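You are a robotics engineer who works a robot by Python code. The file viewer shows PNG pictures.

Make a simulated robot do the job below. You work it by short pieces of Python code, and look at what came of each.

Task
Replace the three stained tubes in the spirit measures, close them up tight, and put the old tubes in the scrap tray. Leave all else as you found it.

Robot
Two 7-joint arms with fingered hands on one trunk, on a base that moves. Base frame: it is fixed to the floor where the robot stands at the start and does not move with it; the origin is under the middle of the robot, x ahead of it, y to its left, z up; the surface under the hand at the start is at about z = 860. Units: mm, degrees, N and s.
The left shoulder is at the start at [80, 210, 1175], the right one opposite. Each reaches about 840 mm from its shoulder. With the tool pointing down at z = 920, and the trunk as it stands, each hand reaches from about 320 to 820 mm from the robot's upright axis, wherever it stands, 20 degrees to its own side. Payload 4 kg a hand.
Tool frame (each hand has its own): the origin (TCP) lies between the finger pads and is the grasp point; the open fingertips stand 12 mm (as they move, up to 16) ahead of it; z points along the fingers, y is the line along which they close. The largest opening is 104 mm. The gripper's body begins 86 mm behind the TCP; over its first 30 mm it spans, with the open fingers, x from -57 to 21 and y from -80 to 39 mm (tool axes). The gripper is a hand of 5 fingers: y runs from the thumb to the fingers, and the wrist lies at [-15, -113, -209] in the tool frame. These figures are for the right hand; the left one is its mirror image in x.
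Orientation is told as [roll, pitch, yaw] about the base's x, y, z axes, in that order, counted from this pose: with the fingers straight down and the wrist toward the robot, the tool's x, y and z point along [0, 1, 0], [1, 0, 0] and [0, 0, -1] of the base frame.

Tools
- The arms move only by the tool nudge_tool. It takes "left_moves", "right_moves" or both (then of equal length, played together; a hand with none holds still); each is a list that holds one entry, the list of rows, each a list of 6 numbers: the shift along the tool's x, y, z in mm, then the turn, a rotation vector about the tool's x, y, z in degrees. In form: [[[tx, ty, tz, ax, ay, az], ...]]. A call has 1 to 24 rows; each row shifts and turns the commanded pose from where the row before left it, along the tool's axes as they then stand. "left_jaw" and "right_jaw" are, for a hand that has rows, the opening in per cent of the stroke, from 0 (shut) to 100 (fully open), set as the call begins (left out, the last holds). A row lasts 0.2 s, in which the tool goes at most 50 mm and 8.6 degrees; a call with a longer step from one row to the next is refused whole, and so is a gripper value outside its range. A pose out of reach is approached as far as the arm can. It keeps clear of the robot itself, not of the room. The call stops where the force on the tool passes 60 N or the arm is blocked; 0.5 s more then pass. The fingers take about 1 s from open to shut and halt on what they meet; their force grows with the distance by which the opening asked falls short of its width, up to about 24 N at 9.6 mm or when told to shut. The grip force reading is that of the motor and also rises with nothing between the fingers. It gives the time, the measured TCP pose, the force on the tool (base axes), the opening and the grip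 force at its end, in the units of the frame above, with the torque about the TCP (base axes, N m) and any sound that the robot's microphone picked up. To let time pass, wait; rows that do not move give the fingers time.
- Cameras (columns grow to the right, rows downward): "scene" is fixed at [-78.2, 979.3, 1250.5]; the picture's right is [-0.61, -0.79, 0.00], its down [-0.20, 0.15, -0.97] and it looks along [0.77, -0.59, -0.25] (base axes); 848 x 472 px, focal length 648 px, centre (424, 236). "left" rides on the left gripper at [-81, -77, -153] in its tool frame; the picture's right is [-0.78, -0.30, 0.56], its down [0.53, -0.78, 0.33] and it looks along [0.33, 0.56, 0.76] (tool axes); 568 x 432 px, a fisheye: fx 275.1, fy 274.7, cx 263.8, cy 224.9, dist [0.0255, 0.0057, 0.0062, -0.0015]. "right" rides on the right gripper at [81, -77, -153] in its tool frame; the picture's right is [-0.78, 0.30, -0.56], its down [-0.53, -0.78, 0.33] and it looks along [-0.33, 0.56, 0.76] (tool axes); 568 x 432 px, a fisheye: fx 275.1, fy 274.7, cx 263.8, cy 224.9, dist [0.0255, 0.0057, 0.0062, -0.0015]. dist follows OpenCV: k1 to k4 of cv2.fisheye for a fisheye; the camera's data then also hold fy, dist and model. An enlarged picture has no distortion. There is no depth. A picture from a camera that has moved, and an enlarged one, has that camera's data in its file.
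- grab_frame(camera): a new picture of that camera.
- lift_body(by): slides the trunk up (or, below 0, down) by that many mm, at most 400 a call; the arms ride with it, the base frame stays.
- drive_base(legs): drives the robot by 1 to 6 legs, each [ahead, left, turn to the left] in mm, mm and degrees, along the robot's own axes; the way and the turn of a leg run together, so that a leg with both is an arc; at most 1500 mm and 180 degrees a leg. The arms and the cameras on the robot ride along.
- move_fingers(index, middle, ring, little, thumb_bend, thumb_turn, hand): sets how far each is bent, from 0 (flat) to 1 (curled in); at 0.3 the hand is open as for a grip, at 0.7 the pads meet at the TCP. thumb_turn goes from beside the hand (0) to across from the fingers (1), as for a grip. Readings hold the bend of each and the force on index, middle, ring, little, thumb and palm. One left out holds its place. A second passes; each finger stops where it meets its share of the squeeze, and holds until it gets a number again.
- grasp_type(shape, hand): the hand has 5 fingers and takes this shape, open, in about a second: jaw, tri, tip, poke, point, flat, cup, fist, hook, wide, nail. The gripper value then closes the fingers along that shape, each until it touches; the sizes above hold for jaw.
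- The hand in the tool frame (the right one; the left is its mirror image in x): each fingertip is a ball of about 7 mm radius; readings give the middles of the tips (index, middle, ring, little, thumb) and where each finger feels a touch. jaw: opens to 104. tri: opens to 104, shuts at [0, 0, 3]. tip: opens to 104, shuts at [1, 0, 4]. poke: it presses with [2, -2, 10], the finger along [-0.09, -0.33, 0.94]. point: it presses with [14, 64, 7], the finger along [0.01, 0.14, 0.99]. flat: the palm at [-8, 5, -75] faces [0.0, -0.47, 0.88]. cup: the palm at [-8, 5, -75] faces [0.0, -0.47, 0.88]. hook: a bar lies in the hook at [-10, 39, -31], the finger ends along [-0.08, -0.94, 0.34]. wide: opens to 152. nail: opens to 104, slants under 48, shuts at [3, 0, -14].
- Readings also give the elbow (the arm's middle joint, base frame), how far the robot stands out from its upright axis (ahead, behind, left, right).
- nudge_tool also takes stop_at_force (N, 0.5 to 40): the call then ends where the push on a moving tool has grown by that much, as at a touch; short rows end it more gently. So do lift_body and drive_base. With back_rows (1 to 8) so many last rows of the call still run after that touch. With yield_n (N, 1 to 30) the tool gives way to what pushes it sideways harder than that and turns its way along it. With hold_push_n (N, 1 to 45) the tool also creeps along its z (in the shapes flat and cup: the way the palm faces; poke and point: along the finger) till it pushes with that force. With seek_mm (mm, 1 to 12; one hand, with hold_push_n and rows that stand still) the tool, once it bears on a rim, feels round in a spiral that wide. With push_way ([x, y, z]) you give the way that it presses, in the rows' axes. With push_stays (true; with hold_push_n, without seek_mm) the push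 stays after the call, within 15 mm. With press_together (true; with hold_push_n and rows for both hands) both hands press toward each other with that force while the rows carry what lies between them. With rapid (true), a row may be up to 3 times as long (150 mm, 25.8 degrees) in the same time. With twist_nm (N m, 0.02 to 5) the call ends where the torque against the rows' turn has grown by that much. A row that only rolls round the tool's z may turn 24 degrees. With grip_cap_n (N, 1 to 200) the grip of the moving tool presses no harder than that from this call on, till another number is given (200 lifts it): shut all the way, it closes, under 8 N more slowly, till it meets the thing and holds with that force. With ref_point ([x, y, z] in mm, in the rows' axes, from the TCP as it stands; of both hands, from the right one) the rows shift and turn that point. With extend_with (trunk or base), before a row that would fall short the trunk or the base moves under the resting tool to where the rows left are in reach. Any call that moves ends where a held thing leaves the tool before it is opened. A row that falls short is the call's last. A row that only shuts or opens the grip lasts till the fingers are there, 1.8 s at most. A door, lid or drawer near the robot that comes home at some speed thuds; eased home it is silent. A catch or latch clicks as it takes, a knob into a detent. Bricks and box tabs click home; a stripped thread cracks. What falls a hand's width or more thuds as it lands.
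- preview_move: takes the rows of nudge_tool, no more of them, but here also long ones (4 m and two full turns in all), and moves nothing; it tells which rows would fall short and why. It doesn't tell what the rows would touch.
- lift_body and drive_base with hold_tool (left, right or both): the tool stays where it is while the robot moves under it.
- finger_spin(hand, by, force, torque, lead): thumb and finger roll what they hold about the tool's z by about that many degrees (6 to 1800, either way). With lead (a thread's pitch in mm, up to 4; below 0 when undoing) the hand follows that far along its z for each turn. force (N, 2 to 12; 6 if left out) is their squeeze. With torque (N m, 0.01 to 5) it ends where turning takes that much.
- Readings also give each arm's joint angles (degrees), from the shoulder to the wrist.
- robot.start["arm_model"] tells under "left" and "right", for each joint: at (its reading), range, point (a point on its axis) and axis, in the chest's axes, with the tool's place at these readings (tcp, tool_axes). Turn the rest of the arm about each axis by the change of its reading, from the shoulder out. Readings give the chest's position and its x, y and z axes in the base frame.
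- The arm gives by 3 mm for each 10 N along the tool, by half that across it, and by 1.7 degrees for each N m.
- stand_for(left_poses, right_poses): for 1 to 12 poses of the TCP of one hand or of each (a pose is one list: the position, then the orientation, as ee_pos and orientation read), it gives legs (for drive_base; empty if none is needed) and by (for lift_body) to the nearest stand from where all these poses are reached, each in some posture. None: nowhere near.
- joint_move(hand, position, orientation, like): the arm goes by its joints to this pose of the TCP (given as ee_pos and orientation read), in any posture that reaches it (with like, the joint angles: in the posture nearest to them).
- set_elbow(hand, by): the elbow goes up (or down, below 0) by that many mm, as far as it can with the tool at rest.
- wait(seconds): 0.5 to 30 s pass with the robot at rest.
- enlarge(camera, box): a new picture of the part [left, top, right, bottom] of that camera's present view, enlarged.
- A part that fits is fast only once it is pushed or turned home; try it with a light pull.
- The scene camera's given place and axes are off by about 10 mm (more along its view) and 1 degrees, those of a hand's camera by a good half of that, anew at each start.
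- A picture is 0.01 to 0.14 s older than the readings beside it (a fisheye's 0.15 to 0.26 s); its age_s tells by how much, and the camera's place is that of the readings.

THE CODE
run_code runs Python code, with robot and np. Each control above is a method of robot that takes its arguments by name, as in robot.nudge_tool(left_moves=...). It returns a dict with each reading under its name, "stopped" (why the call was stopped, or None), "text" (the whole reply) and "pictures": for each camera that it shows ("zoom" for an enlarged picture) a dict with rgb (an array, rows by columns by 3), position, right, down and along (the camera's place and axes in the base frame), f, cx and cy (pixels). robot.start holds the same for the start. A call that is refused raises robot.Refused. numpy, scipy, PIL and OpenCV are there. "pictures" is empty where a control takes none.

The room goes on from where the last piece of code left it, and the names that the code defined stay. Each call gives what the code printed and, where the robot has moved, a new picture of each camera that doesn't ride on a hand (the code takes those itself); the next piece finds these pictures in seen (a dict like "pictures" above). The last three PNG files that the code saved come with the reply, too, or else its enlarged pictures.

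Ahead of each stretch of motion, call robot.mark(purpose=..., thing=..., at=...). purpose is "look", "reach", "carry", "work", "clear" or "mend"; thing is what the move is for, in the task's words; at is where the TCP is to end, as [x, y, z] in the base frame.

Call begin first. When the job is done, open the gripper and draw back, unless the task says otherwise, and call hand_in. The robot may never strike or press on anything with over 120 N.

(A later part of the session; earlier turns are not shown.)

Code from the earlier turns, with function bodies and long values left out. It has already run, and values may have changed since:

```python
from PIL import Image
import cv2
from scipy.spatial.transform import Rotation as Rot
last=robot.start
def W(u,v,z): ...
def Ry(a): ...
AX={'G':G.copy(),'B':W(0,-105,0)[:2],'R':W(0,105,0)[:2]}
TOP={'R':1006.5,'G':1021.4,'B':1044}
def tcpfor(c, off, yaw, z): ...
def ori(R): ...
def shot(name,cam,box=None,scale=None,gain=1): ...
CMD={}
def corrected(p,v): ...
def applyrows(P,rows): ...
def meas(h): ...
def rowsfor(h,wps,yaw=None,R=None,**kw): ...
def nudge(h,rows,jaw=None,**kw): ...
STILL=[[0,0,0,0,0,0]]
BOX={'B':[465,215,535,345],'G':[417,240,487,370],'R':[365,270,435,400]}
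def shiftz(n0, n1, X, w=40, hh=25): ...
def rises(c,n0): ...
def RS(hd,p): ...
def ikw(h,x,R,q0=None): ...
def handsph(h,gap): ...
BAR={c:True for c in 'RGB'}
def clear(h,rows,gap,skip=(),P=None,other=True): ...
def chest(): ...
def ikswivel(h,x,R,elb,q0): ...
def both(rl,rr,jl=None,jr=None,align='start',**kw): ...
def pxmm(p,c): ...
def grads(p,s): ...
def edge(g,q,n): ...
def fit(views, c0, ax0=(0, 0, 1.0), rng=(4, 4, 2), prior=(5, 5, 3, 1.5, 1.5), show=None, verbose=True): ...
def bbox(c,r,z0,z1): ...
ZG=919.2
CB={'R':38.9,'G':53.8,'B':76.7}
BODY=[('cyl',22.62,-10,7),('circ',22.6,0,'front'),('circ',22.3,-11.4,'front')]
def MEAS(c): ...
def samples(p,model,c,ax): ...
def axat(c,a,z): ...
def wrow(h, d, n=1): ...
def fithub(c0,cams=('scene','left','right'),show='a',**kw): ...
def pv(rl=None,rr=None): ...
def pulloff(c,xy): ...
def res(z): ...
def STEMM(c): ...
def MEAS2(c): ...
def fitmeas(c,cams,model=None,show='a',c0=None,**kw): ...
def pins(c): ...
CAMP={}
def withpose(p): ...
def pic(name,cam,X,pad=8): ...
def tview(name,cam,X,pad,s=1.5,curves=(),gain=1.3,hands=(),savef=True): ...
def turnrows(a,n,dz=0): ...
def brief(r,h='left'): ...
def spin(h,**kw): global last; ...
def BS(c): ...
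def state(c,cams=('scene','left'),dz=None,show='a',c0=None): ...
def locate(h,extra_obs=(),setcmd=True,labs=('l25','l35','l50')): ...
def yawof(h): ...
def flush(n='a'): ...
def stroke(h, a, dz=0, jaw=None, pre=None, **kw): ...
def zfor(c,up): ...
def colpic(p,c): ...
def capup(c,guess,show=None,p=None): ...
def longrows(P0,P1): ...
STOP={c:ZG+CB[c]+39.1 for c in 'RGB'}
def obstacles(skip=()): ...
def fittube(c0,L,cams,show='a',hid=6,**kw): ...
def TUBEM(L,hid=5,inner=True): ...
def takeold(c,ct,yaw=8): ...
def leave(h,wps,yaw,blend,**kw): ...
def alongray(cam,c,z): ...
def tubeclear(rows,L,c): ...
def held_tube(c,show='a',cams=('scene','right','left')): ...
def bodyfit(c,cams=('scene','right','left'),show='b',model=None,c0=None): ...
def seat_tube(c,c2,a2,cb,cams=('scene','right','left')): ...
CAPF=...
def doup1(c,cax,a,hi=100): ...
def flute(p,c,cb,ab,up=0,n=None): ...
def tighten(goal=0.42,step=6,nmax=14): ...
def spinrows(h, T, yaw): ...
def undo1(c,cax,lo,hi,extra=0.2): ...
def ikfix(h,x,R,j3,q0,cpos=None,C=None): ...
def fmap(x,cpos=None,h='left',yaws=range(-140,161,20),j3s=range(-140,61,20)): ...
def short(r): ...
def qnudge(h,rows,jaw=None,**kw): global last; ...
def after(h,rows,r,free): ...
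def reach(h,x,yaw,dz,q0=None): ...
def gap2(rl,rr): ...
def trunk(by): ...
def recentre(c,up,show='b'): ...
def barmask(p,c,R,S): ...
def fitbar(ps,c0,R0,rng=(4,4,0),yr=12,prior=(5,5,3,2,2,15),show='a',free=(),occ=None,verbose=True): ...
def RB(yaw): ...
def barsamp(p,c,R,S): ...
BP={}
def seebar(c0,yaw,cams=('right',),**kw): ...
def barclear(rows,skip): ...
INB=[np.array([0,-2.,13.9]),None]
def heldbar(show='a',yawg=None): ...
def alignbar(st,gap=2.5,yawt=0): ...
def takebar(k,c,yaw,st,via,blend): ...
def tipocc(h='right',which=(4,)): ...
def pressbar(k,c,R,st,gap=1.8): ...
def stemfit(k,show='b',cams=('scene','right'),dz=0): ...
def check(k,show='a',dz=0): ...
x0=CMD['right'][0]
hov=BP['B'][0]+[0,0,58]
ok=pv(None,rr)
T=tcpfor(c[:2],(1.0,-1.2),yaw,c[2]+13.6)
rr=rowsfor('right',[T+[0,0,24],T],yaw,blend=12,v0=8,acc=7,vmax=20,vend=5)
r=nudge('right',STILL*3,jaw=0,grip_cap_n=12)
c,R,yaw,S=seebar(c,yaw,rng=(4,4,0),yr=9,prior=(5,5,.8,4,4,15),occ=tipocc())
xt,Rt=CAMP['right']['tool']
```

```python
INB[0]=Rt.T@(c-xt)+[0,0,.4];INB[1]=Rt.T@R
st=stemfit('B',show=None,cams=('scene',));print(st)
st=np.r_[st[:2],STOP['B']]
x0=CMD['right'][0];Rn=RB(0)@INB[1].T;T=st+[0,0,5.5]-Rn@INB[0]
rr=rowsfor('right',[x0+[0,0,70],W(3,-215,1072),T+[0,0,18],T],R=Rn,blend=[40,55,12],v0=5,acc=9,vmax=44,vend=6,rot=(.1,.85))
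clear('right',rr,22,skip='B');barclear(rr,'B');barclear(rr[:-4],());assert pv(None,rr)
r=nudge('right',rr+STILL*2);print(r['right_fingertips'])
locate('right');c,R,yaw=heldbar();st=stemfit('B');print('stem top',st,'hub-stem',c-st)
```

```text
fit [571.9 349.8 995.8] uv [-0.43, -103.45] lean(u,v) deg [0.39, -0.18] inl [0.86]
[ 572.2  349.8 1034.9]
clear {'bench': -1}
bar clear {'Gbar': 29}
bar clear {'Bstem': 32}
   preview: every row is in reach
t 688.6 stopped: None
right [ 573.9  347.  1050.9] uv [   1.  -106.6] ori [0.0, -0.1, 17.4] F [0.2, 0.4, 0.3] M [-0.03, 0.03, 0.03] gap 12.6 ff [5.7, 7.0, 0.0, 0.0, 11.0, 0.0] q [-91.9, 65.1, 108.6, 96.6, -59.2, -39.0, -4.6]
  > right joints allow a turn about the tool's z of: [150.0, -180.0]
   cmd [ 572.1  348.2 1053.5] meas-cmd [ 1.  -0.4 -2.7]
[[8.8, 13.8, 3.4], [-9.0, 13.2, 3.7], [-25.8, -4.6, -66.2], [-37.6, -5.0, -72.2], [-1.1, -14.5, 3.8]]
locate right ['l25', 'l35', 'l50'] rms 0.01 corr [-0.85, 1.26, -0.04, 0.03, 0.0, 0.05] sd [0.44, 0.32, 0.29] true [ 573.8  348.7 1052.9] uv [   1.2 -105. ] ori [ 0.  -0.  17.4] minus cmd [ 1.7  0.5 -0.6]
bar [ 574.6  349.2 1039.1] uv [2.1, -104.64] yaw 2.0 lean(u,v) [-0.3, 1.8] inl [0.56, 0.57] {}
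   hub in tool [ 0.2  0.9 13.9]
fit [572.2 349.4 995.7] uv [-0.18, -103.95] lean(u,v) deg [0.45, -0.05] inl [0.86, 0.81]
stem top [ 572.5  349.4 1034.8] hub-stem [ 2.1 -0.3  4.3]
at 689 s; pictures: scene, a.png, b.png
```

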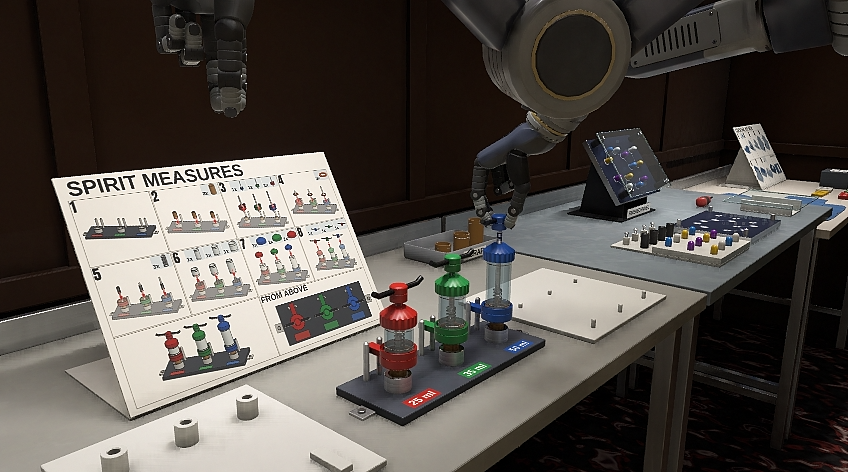

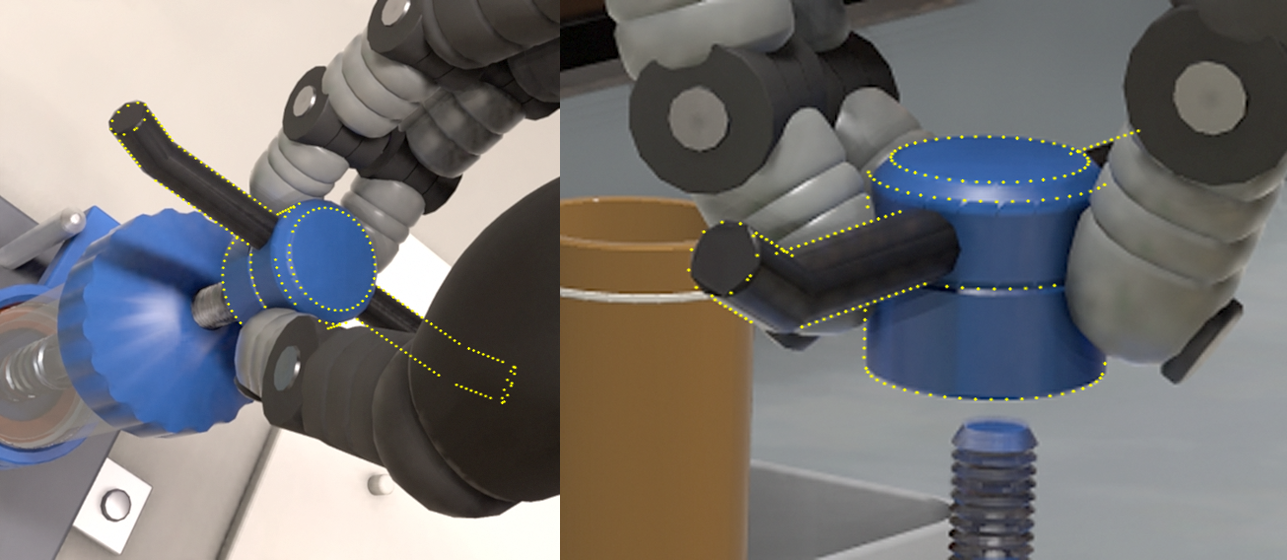

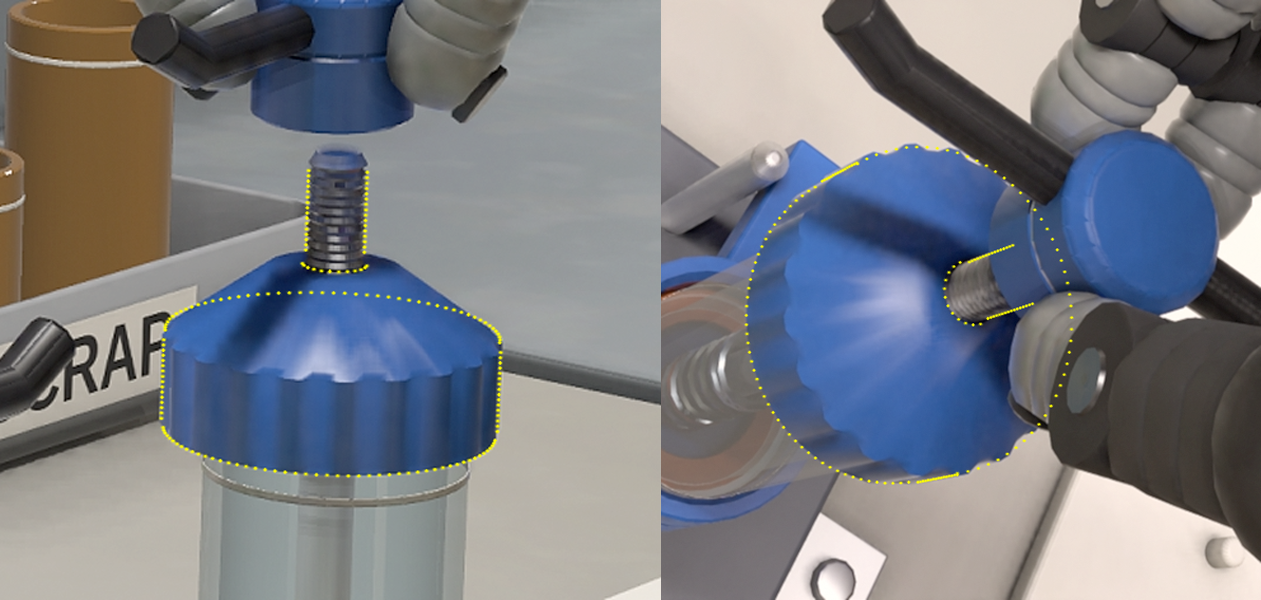

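```python
r=pressbar('B',c,R,np.array([572.35,349.4,1034.9]),gap=2.5)
c,R,yaw,st=check('B')
```

```text
align [[ 0.5 -2.1  1.7  0.   1.9  2. ]]
   preview: every row is in reach
t 690.8 stopped: None
right [ 570.9  345.4 1037.8] uv [  -2.3 -107.6] ori [1.9, -0.1, 15.3] F [-0.6, 0.1, 4.2] M [0.02, 0.01, 0.03] gap 12.1 ff [7.4, 7.4, 0.0, 0.1, 11.3, 0.0] q [-91.8, 64.3, 111.2, 95.4, -57.0, -36.5, -3.2]
  > right joints allow a turn about the tool's z of: [150.0, -190.0]
  > heard: snap
   cmd [ 571.7  348.5 1035.4] meas-cmd [-1.5 -2.   2.8]
[[8.8, 13.8, 3.4], [-7.3, 12.9, 4.3], [-25.8, -4.6, -66.2], [-37.6, -5.0, -72.2], [-1.1, -14.5, 3.8]]
locate right ['l25', 'l35', 'l50'] rms 0.02 corr [-0.42, -0.1, 0.43, -0.06, -0.02, 0.16] sd [0.41, 0.3, 0.28] true [ 571.4  347.8 1038.4] uv [  -1.3 -105.4] ori [ 1.9 -0.2 15.4] minus cmd [-0.3 -0.7  3.1]
bar [ 572.3  349.1 1024.3] uv [-0.13, -104.25] yaw 0.4 lean(u,v) [-0.3, 0.0] inl [0.57, 0.57] {}
   hub in tool [ 0.6  1.2 14.1]
fit [571.7 349.4 996. ] uv [-0.72, -103.81] lean(u,v) deg [-1.39, -0.07] inl [0.87, 0.63]
depth on stem 10.74 (seated 10.4)  side [ 1.6 -0.1] measure lift 0.04
at 691 s; pictures: scene, a.png
```

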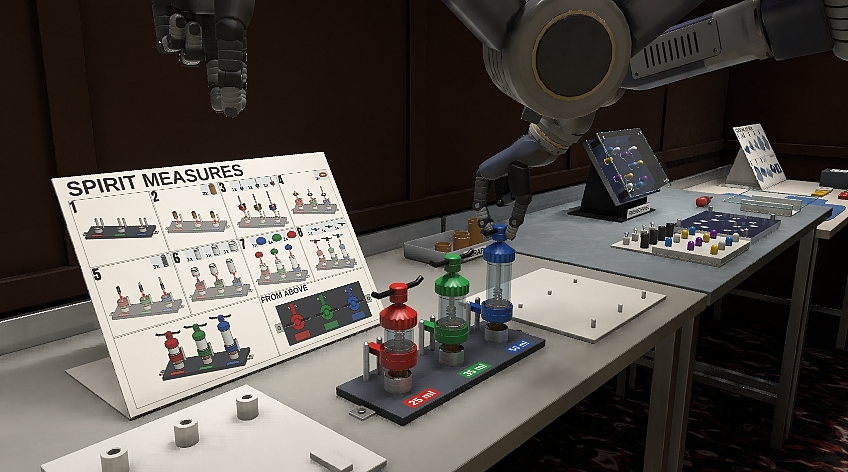

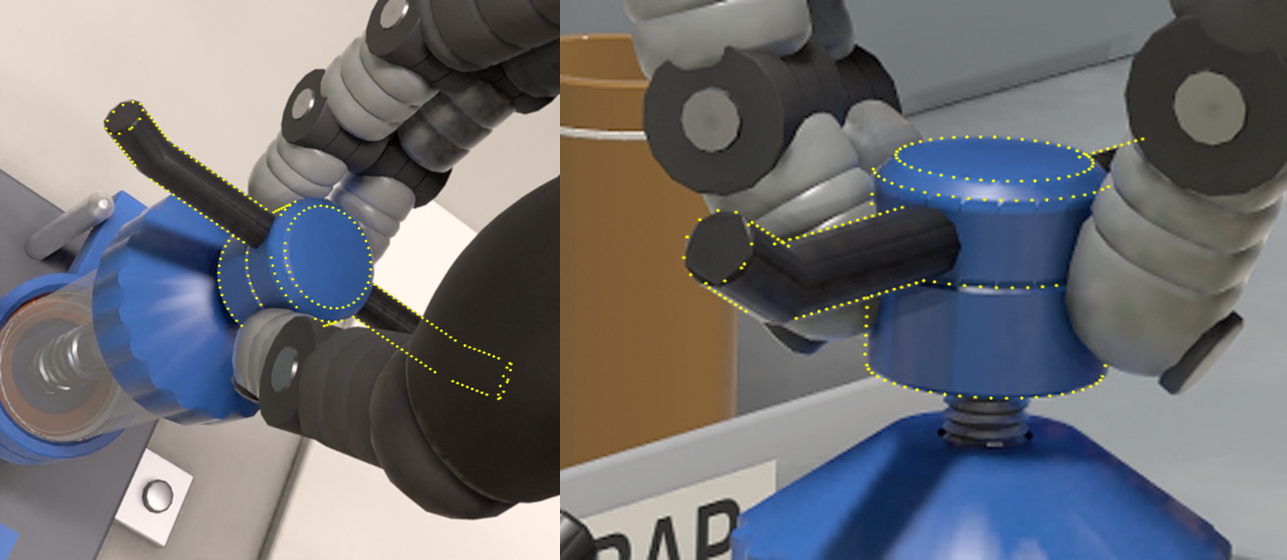

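```python
r=nudge('right',wrow('right',[0,0,6],3)+STILL*2)
c,R,yaw,st=check('B',dz=2)
```

```text
t 691.8 stopped: None
right [ 572.5  346.  1041.2] uv [  -0.6 -107.3] ori [1.9, 0.0, 15.4] F [0.6, -0.2, -2.4] M [-0.02, 0.01, 0.01] gap 12.0 ff [6.2, 5.5, 0.0, 0.0, 8.3, 0.0] q [-91.9, 64.7, 110.8, 96.1, -57.1, -37.1, -3.7]
  > right joints allow a turn about the tool's z of: [150.0, -190.0]
   cmd [ 571.4  347.8 1044.4] meas-cmd [ 0.7 -0.7 -2.8]
locate right ['l25', 'l35', 'l50'] rms 0.01 corr [-0.48, 1.09, -0.1, -0.08, -0.01, 0.07] sd [0.42, 0.3, 0.29] true [ 571.8  347.2 1041.1] uv [  -1.1 -106. ] ori [ 1.8  0.1 15.5] minus cmd [ 0.4 -0.6 -3.3]
bar [ 572.1  348.8 1027.4] uv [-0.39, -104.48] yaw -1.7 lean(u,v) [-0.8, -0.3] inl [0.58, 0.57] {}
   hub in tool [ 1.1  0.8 13.7]
fit [571.8 349.1 998.9] uv [-0.69, -104.16] lean(u,v) deg [-0.77, -0.28] inl [0.86, 0.61]
depth on stem 10.54 (seated 10.4)  side [0.8 0. ] measure lift 2.95
at 692 s; pictures: scene, a.png
```

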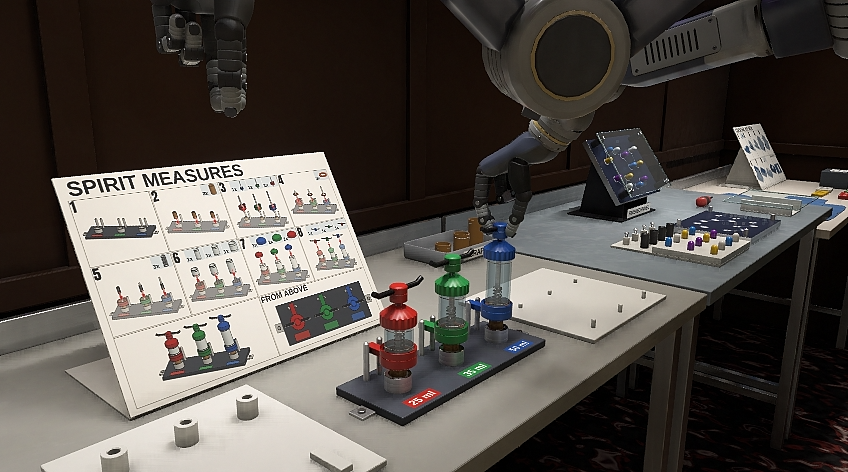

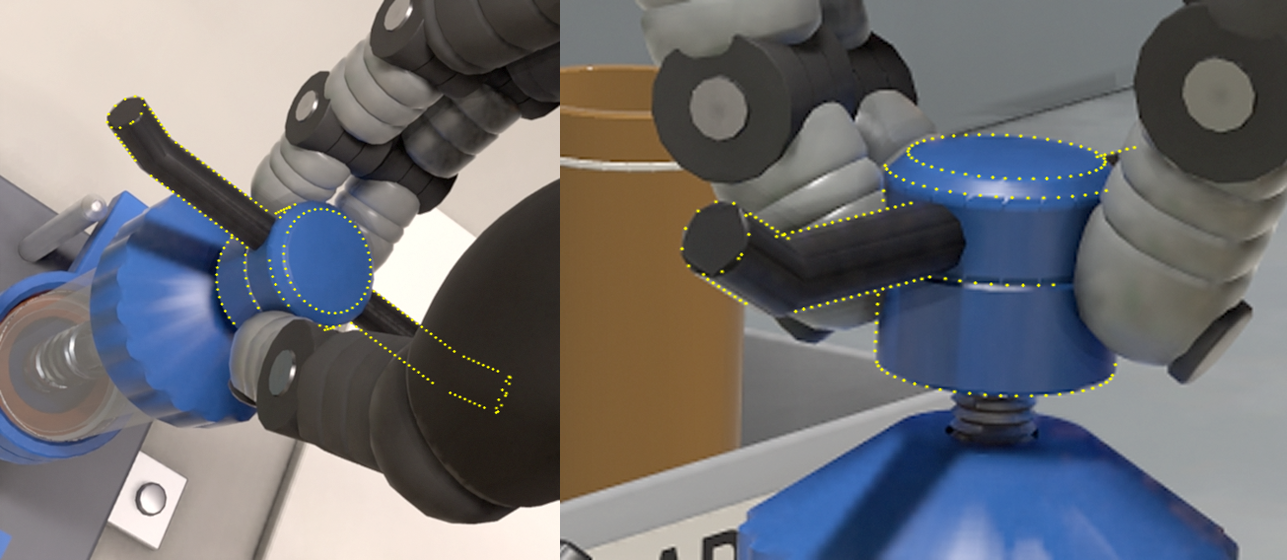

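```python
r=nudge('right',wrow('right',[0,0,-4],2)+STILL);BAR['B']=True
x0=CMD['right'][0];end=W(-30,-230,1200)
robot.mark(purpose='clear',thing='blue push bar',at=end.tolist())
rr=STILL+leave('right',[x0+[0,0,60],end],8,blend=30)
clear('right',rr,62,skip='B');assert pv(None,rr)
r=nudge('right',rr,jaw=62)
locate('right')
for k in 'RGB':
    X=bbox(AX[k],46,885,TOP[k]+8);ps=[pic('f'+q,q,X,2) for q in('scene','right')]
    print(k)
    cb_,ab_=fit([(p,BODY) for p in ps],[*AX[k],ZG],rng=(3,3,1),prior=(3,3,1,1,1))
    cc_,ac_=fit([(p,CAPF[:3]) for p in ps],cb_+[0,0,CB[k]],rng=(2,2,1),prior=(2,2,1,1,1))
    c,R,yaw,S=fitbar(ps,cc_+[0,0,28.7],RB(0),rng=(1.5,1.5,1.5),yr=6,prior=(2,2,2,1,1,15),show=None)
    print('   body z',round(cb_[2]-ZG,2),'cap up',round(cc_[2]-cb_[2]-CB[k],2),'hub gap vs start',round(c[2]-cc_[2]-28.7,2))
shot('a','scene',[330,205,560,430],1,gain=1.15);shot('b','right',None,1.6)
```

```text
t 692.5 stopped: None
right [ 573.3  346.2 1037.6] uv [   0.2 -107.3] ori [1.9, 0.0, 15.4] F [0.4, 0.2, -0.3] M [0.02, -0.02, 0.01] gap 12.0 ff [6.3, 5.4, 0.0, 0.0, 8.3, 0.0] q [-91.8, 64.3, 111.0, 95.6, -57.0, -36.8, -3.3]
  > right joints allow a turn about the tool's z of: [150.0, -190.0]
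   cmd [ 571.8  347.2 1037.1] meas-cmd [1.  0.1 0.7]
clear {}
   preview: every row is in reach
t 696.3 stopped: None
right [ 568.4  218.5 1199.5] uv [ -30.2 -231.4] ori [0.5, -0.1, 19.7] F [0.0, 0.1, 0.4] M [-0.03, 0.0, -0.03] gap 67.0 ff [0.0, 0.0, 0.0, 0.0, 0.0, 0.1] q [-88.8, 75.3, 94.5, 131.6, -53.0, -66.8, -38.9]
  > right joints allow a turn about the tool's z of: [50.0, -130.0]
   cmd [ 568.4  219.9 1200. ] meas-cmd [-0.4 -0.3 -0.3]
locate right ['l25', 'l35', 'l50'] rms 0.02 corr [-0.42, 2.36, 0.35, 0.03, -0.03, -0.21] sd [0.74, 0.51, 0.67] true [ 568.9  220.4 1200.3] uv [ -29.3 -229.6] ori [ 0.5 -0.  19.5] minus cmd [0.6 0.5 0.3]
R
fit [528.9 553.4 919. ] uv [-1.65, 104.65] lean(u,v) deg [0.53, -0.24] inl [1.0, 0.99]
fit [528.8 553.5 958. ] uv [-1.73, 104.69] lean(u,v) deg [1.21, -0.39] inl [0.92, 0.76]
bar [529.1 553.6 986.9] uv [-1.35, 104.76] yaw 1.8 lean(u,v) [0.1, 0.0] inl [0.88, 0.87] {}
   body z -0.21 cap up 0.07 hub gap vs start 0.24
G
fit [550.8 452.6 919. ] uv [-0.46, 1.42] lean(u,v) deg [0.85, -0.63] inl [0.99, 0.94]
fit [551.  452.4 972.9] uv [-0.27, 1.26] lean(u,v) deg [0.89, -0.19] inl [0.94, 0.72]
bar [ 551.3  452.8 1001.8] uv [0.08, 1.54] yaw 0.1 lean(u,v) [0.1, 0.0] inl [0.85, 0.88] {}
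   body z -0.23 cap up 0.11 hub gap vs start 0.26
B
fit [571.9 350.  918.9] uv [-0.39, -103.32] lean(u,v) deg [1.32, -0.56] inl [0.97, 0.95]
fit [572.3 350.2 996.1] uv [0.06, -103.21] lean(u,v) deg [-0.03, 0.61] inl [0.92, 0.81]
bar [ 572.7  350.2 1024.6] uv [0.41, -103.27] yaw -1.6 lean(u,v) [0.3, 0.1] inl [0.85, 0.81] {}
   body z -0.29 cap up 0.48 hub gap vs start -0.15
at 696 s; pictures: scene, a.png, b.png
```

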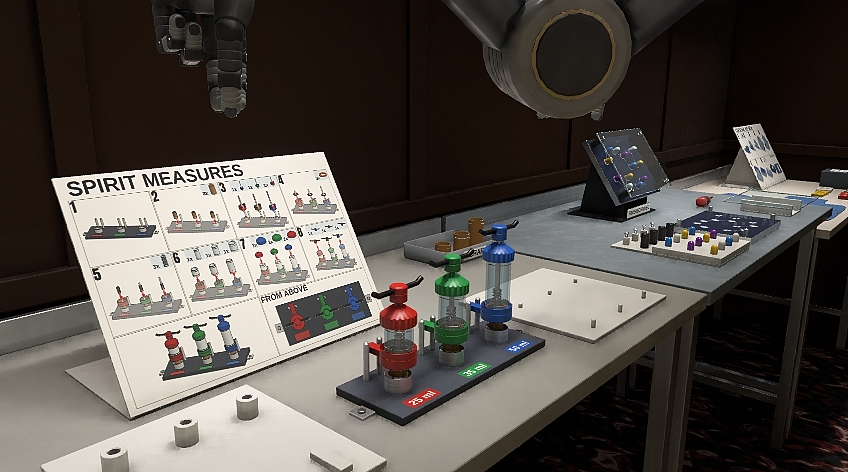

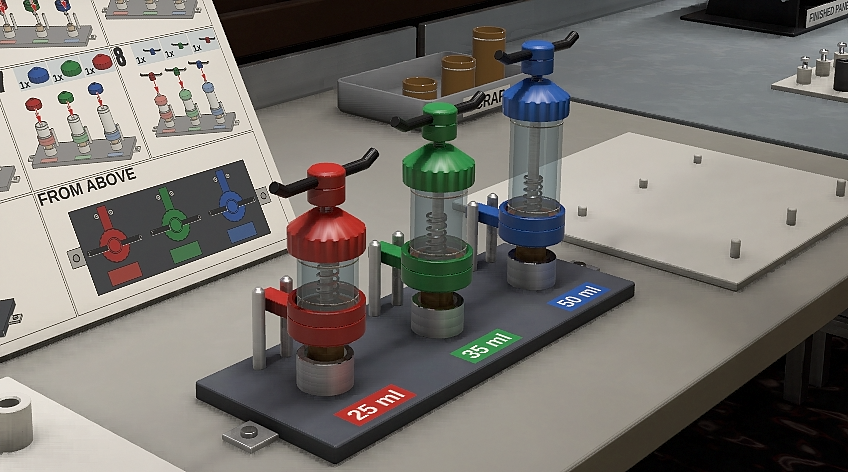

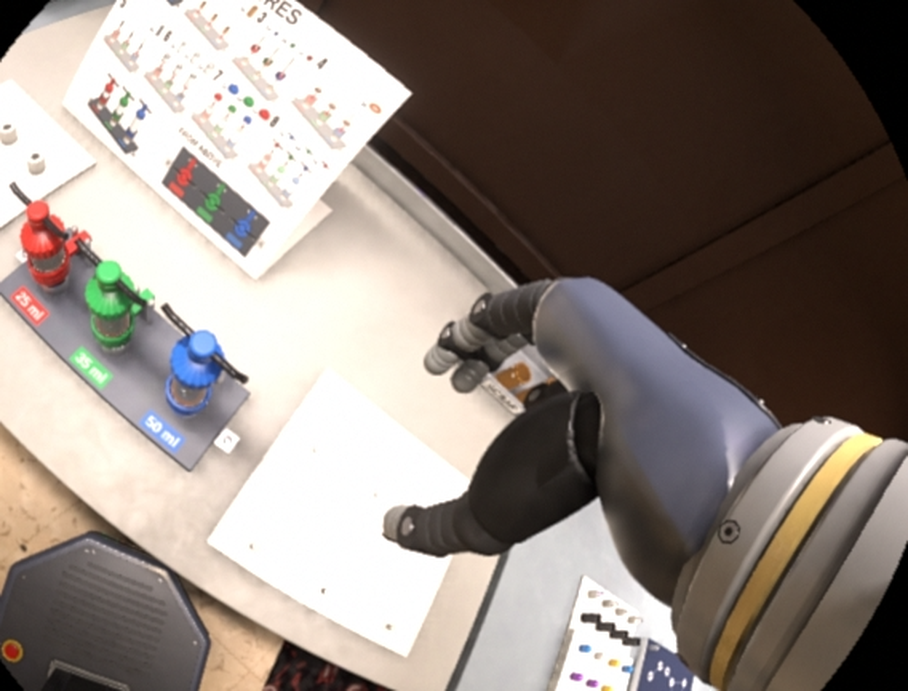

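```python
a=robot.start['pictures']['scene']['rgb'];b=robot.grab_frame(camera='scene')['pictures']['scene']['rgb']
Image.fromarray(np.vstack([a,b])).save('a.png')
d=np.abs(cv2.GaussianBlur(a,(0,0),1).astype(float)-cv2.GaussianBlur(b,(0,0),1)).max(2)
Image.fromarray(np.clip(d*4,0,255).astype(np.uint8)).save('b.png')
```

```text
at 696 s; pictures: a.png, b.png
```

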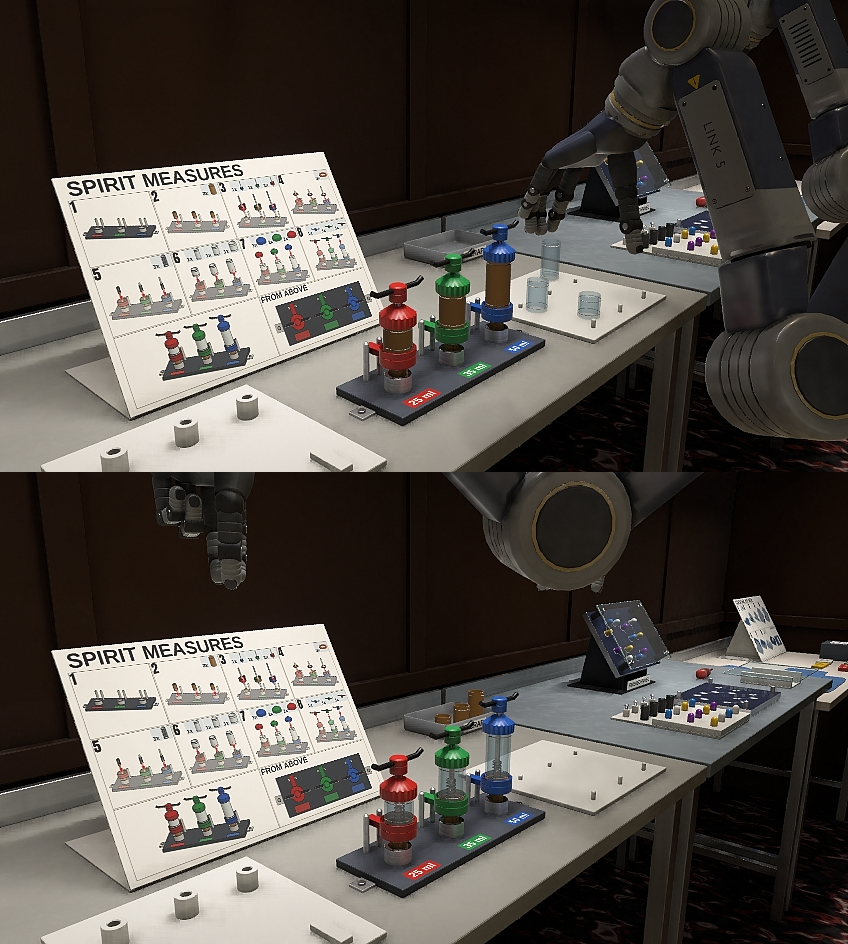

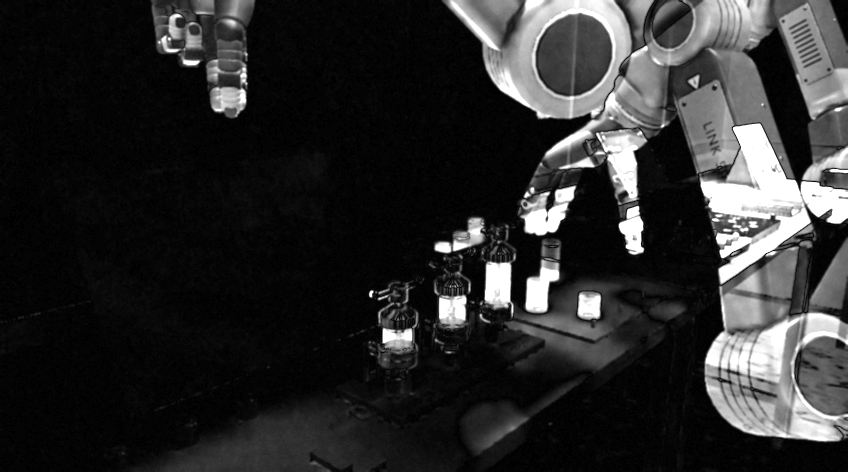

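Request:
hand_in()

```text
Handed in.
```

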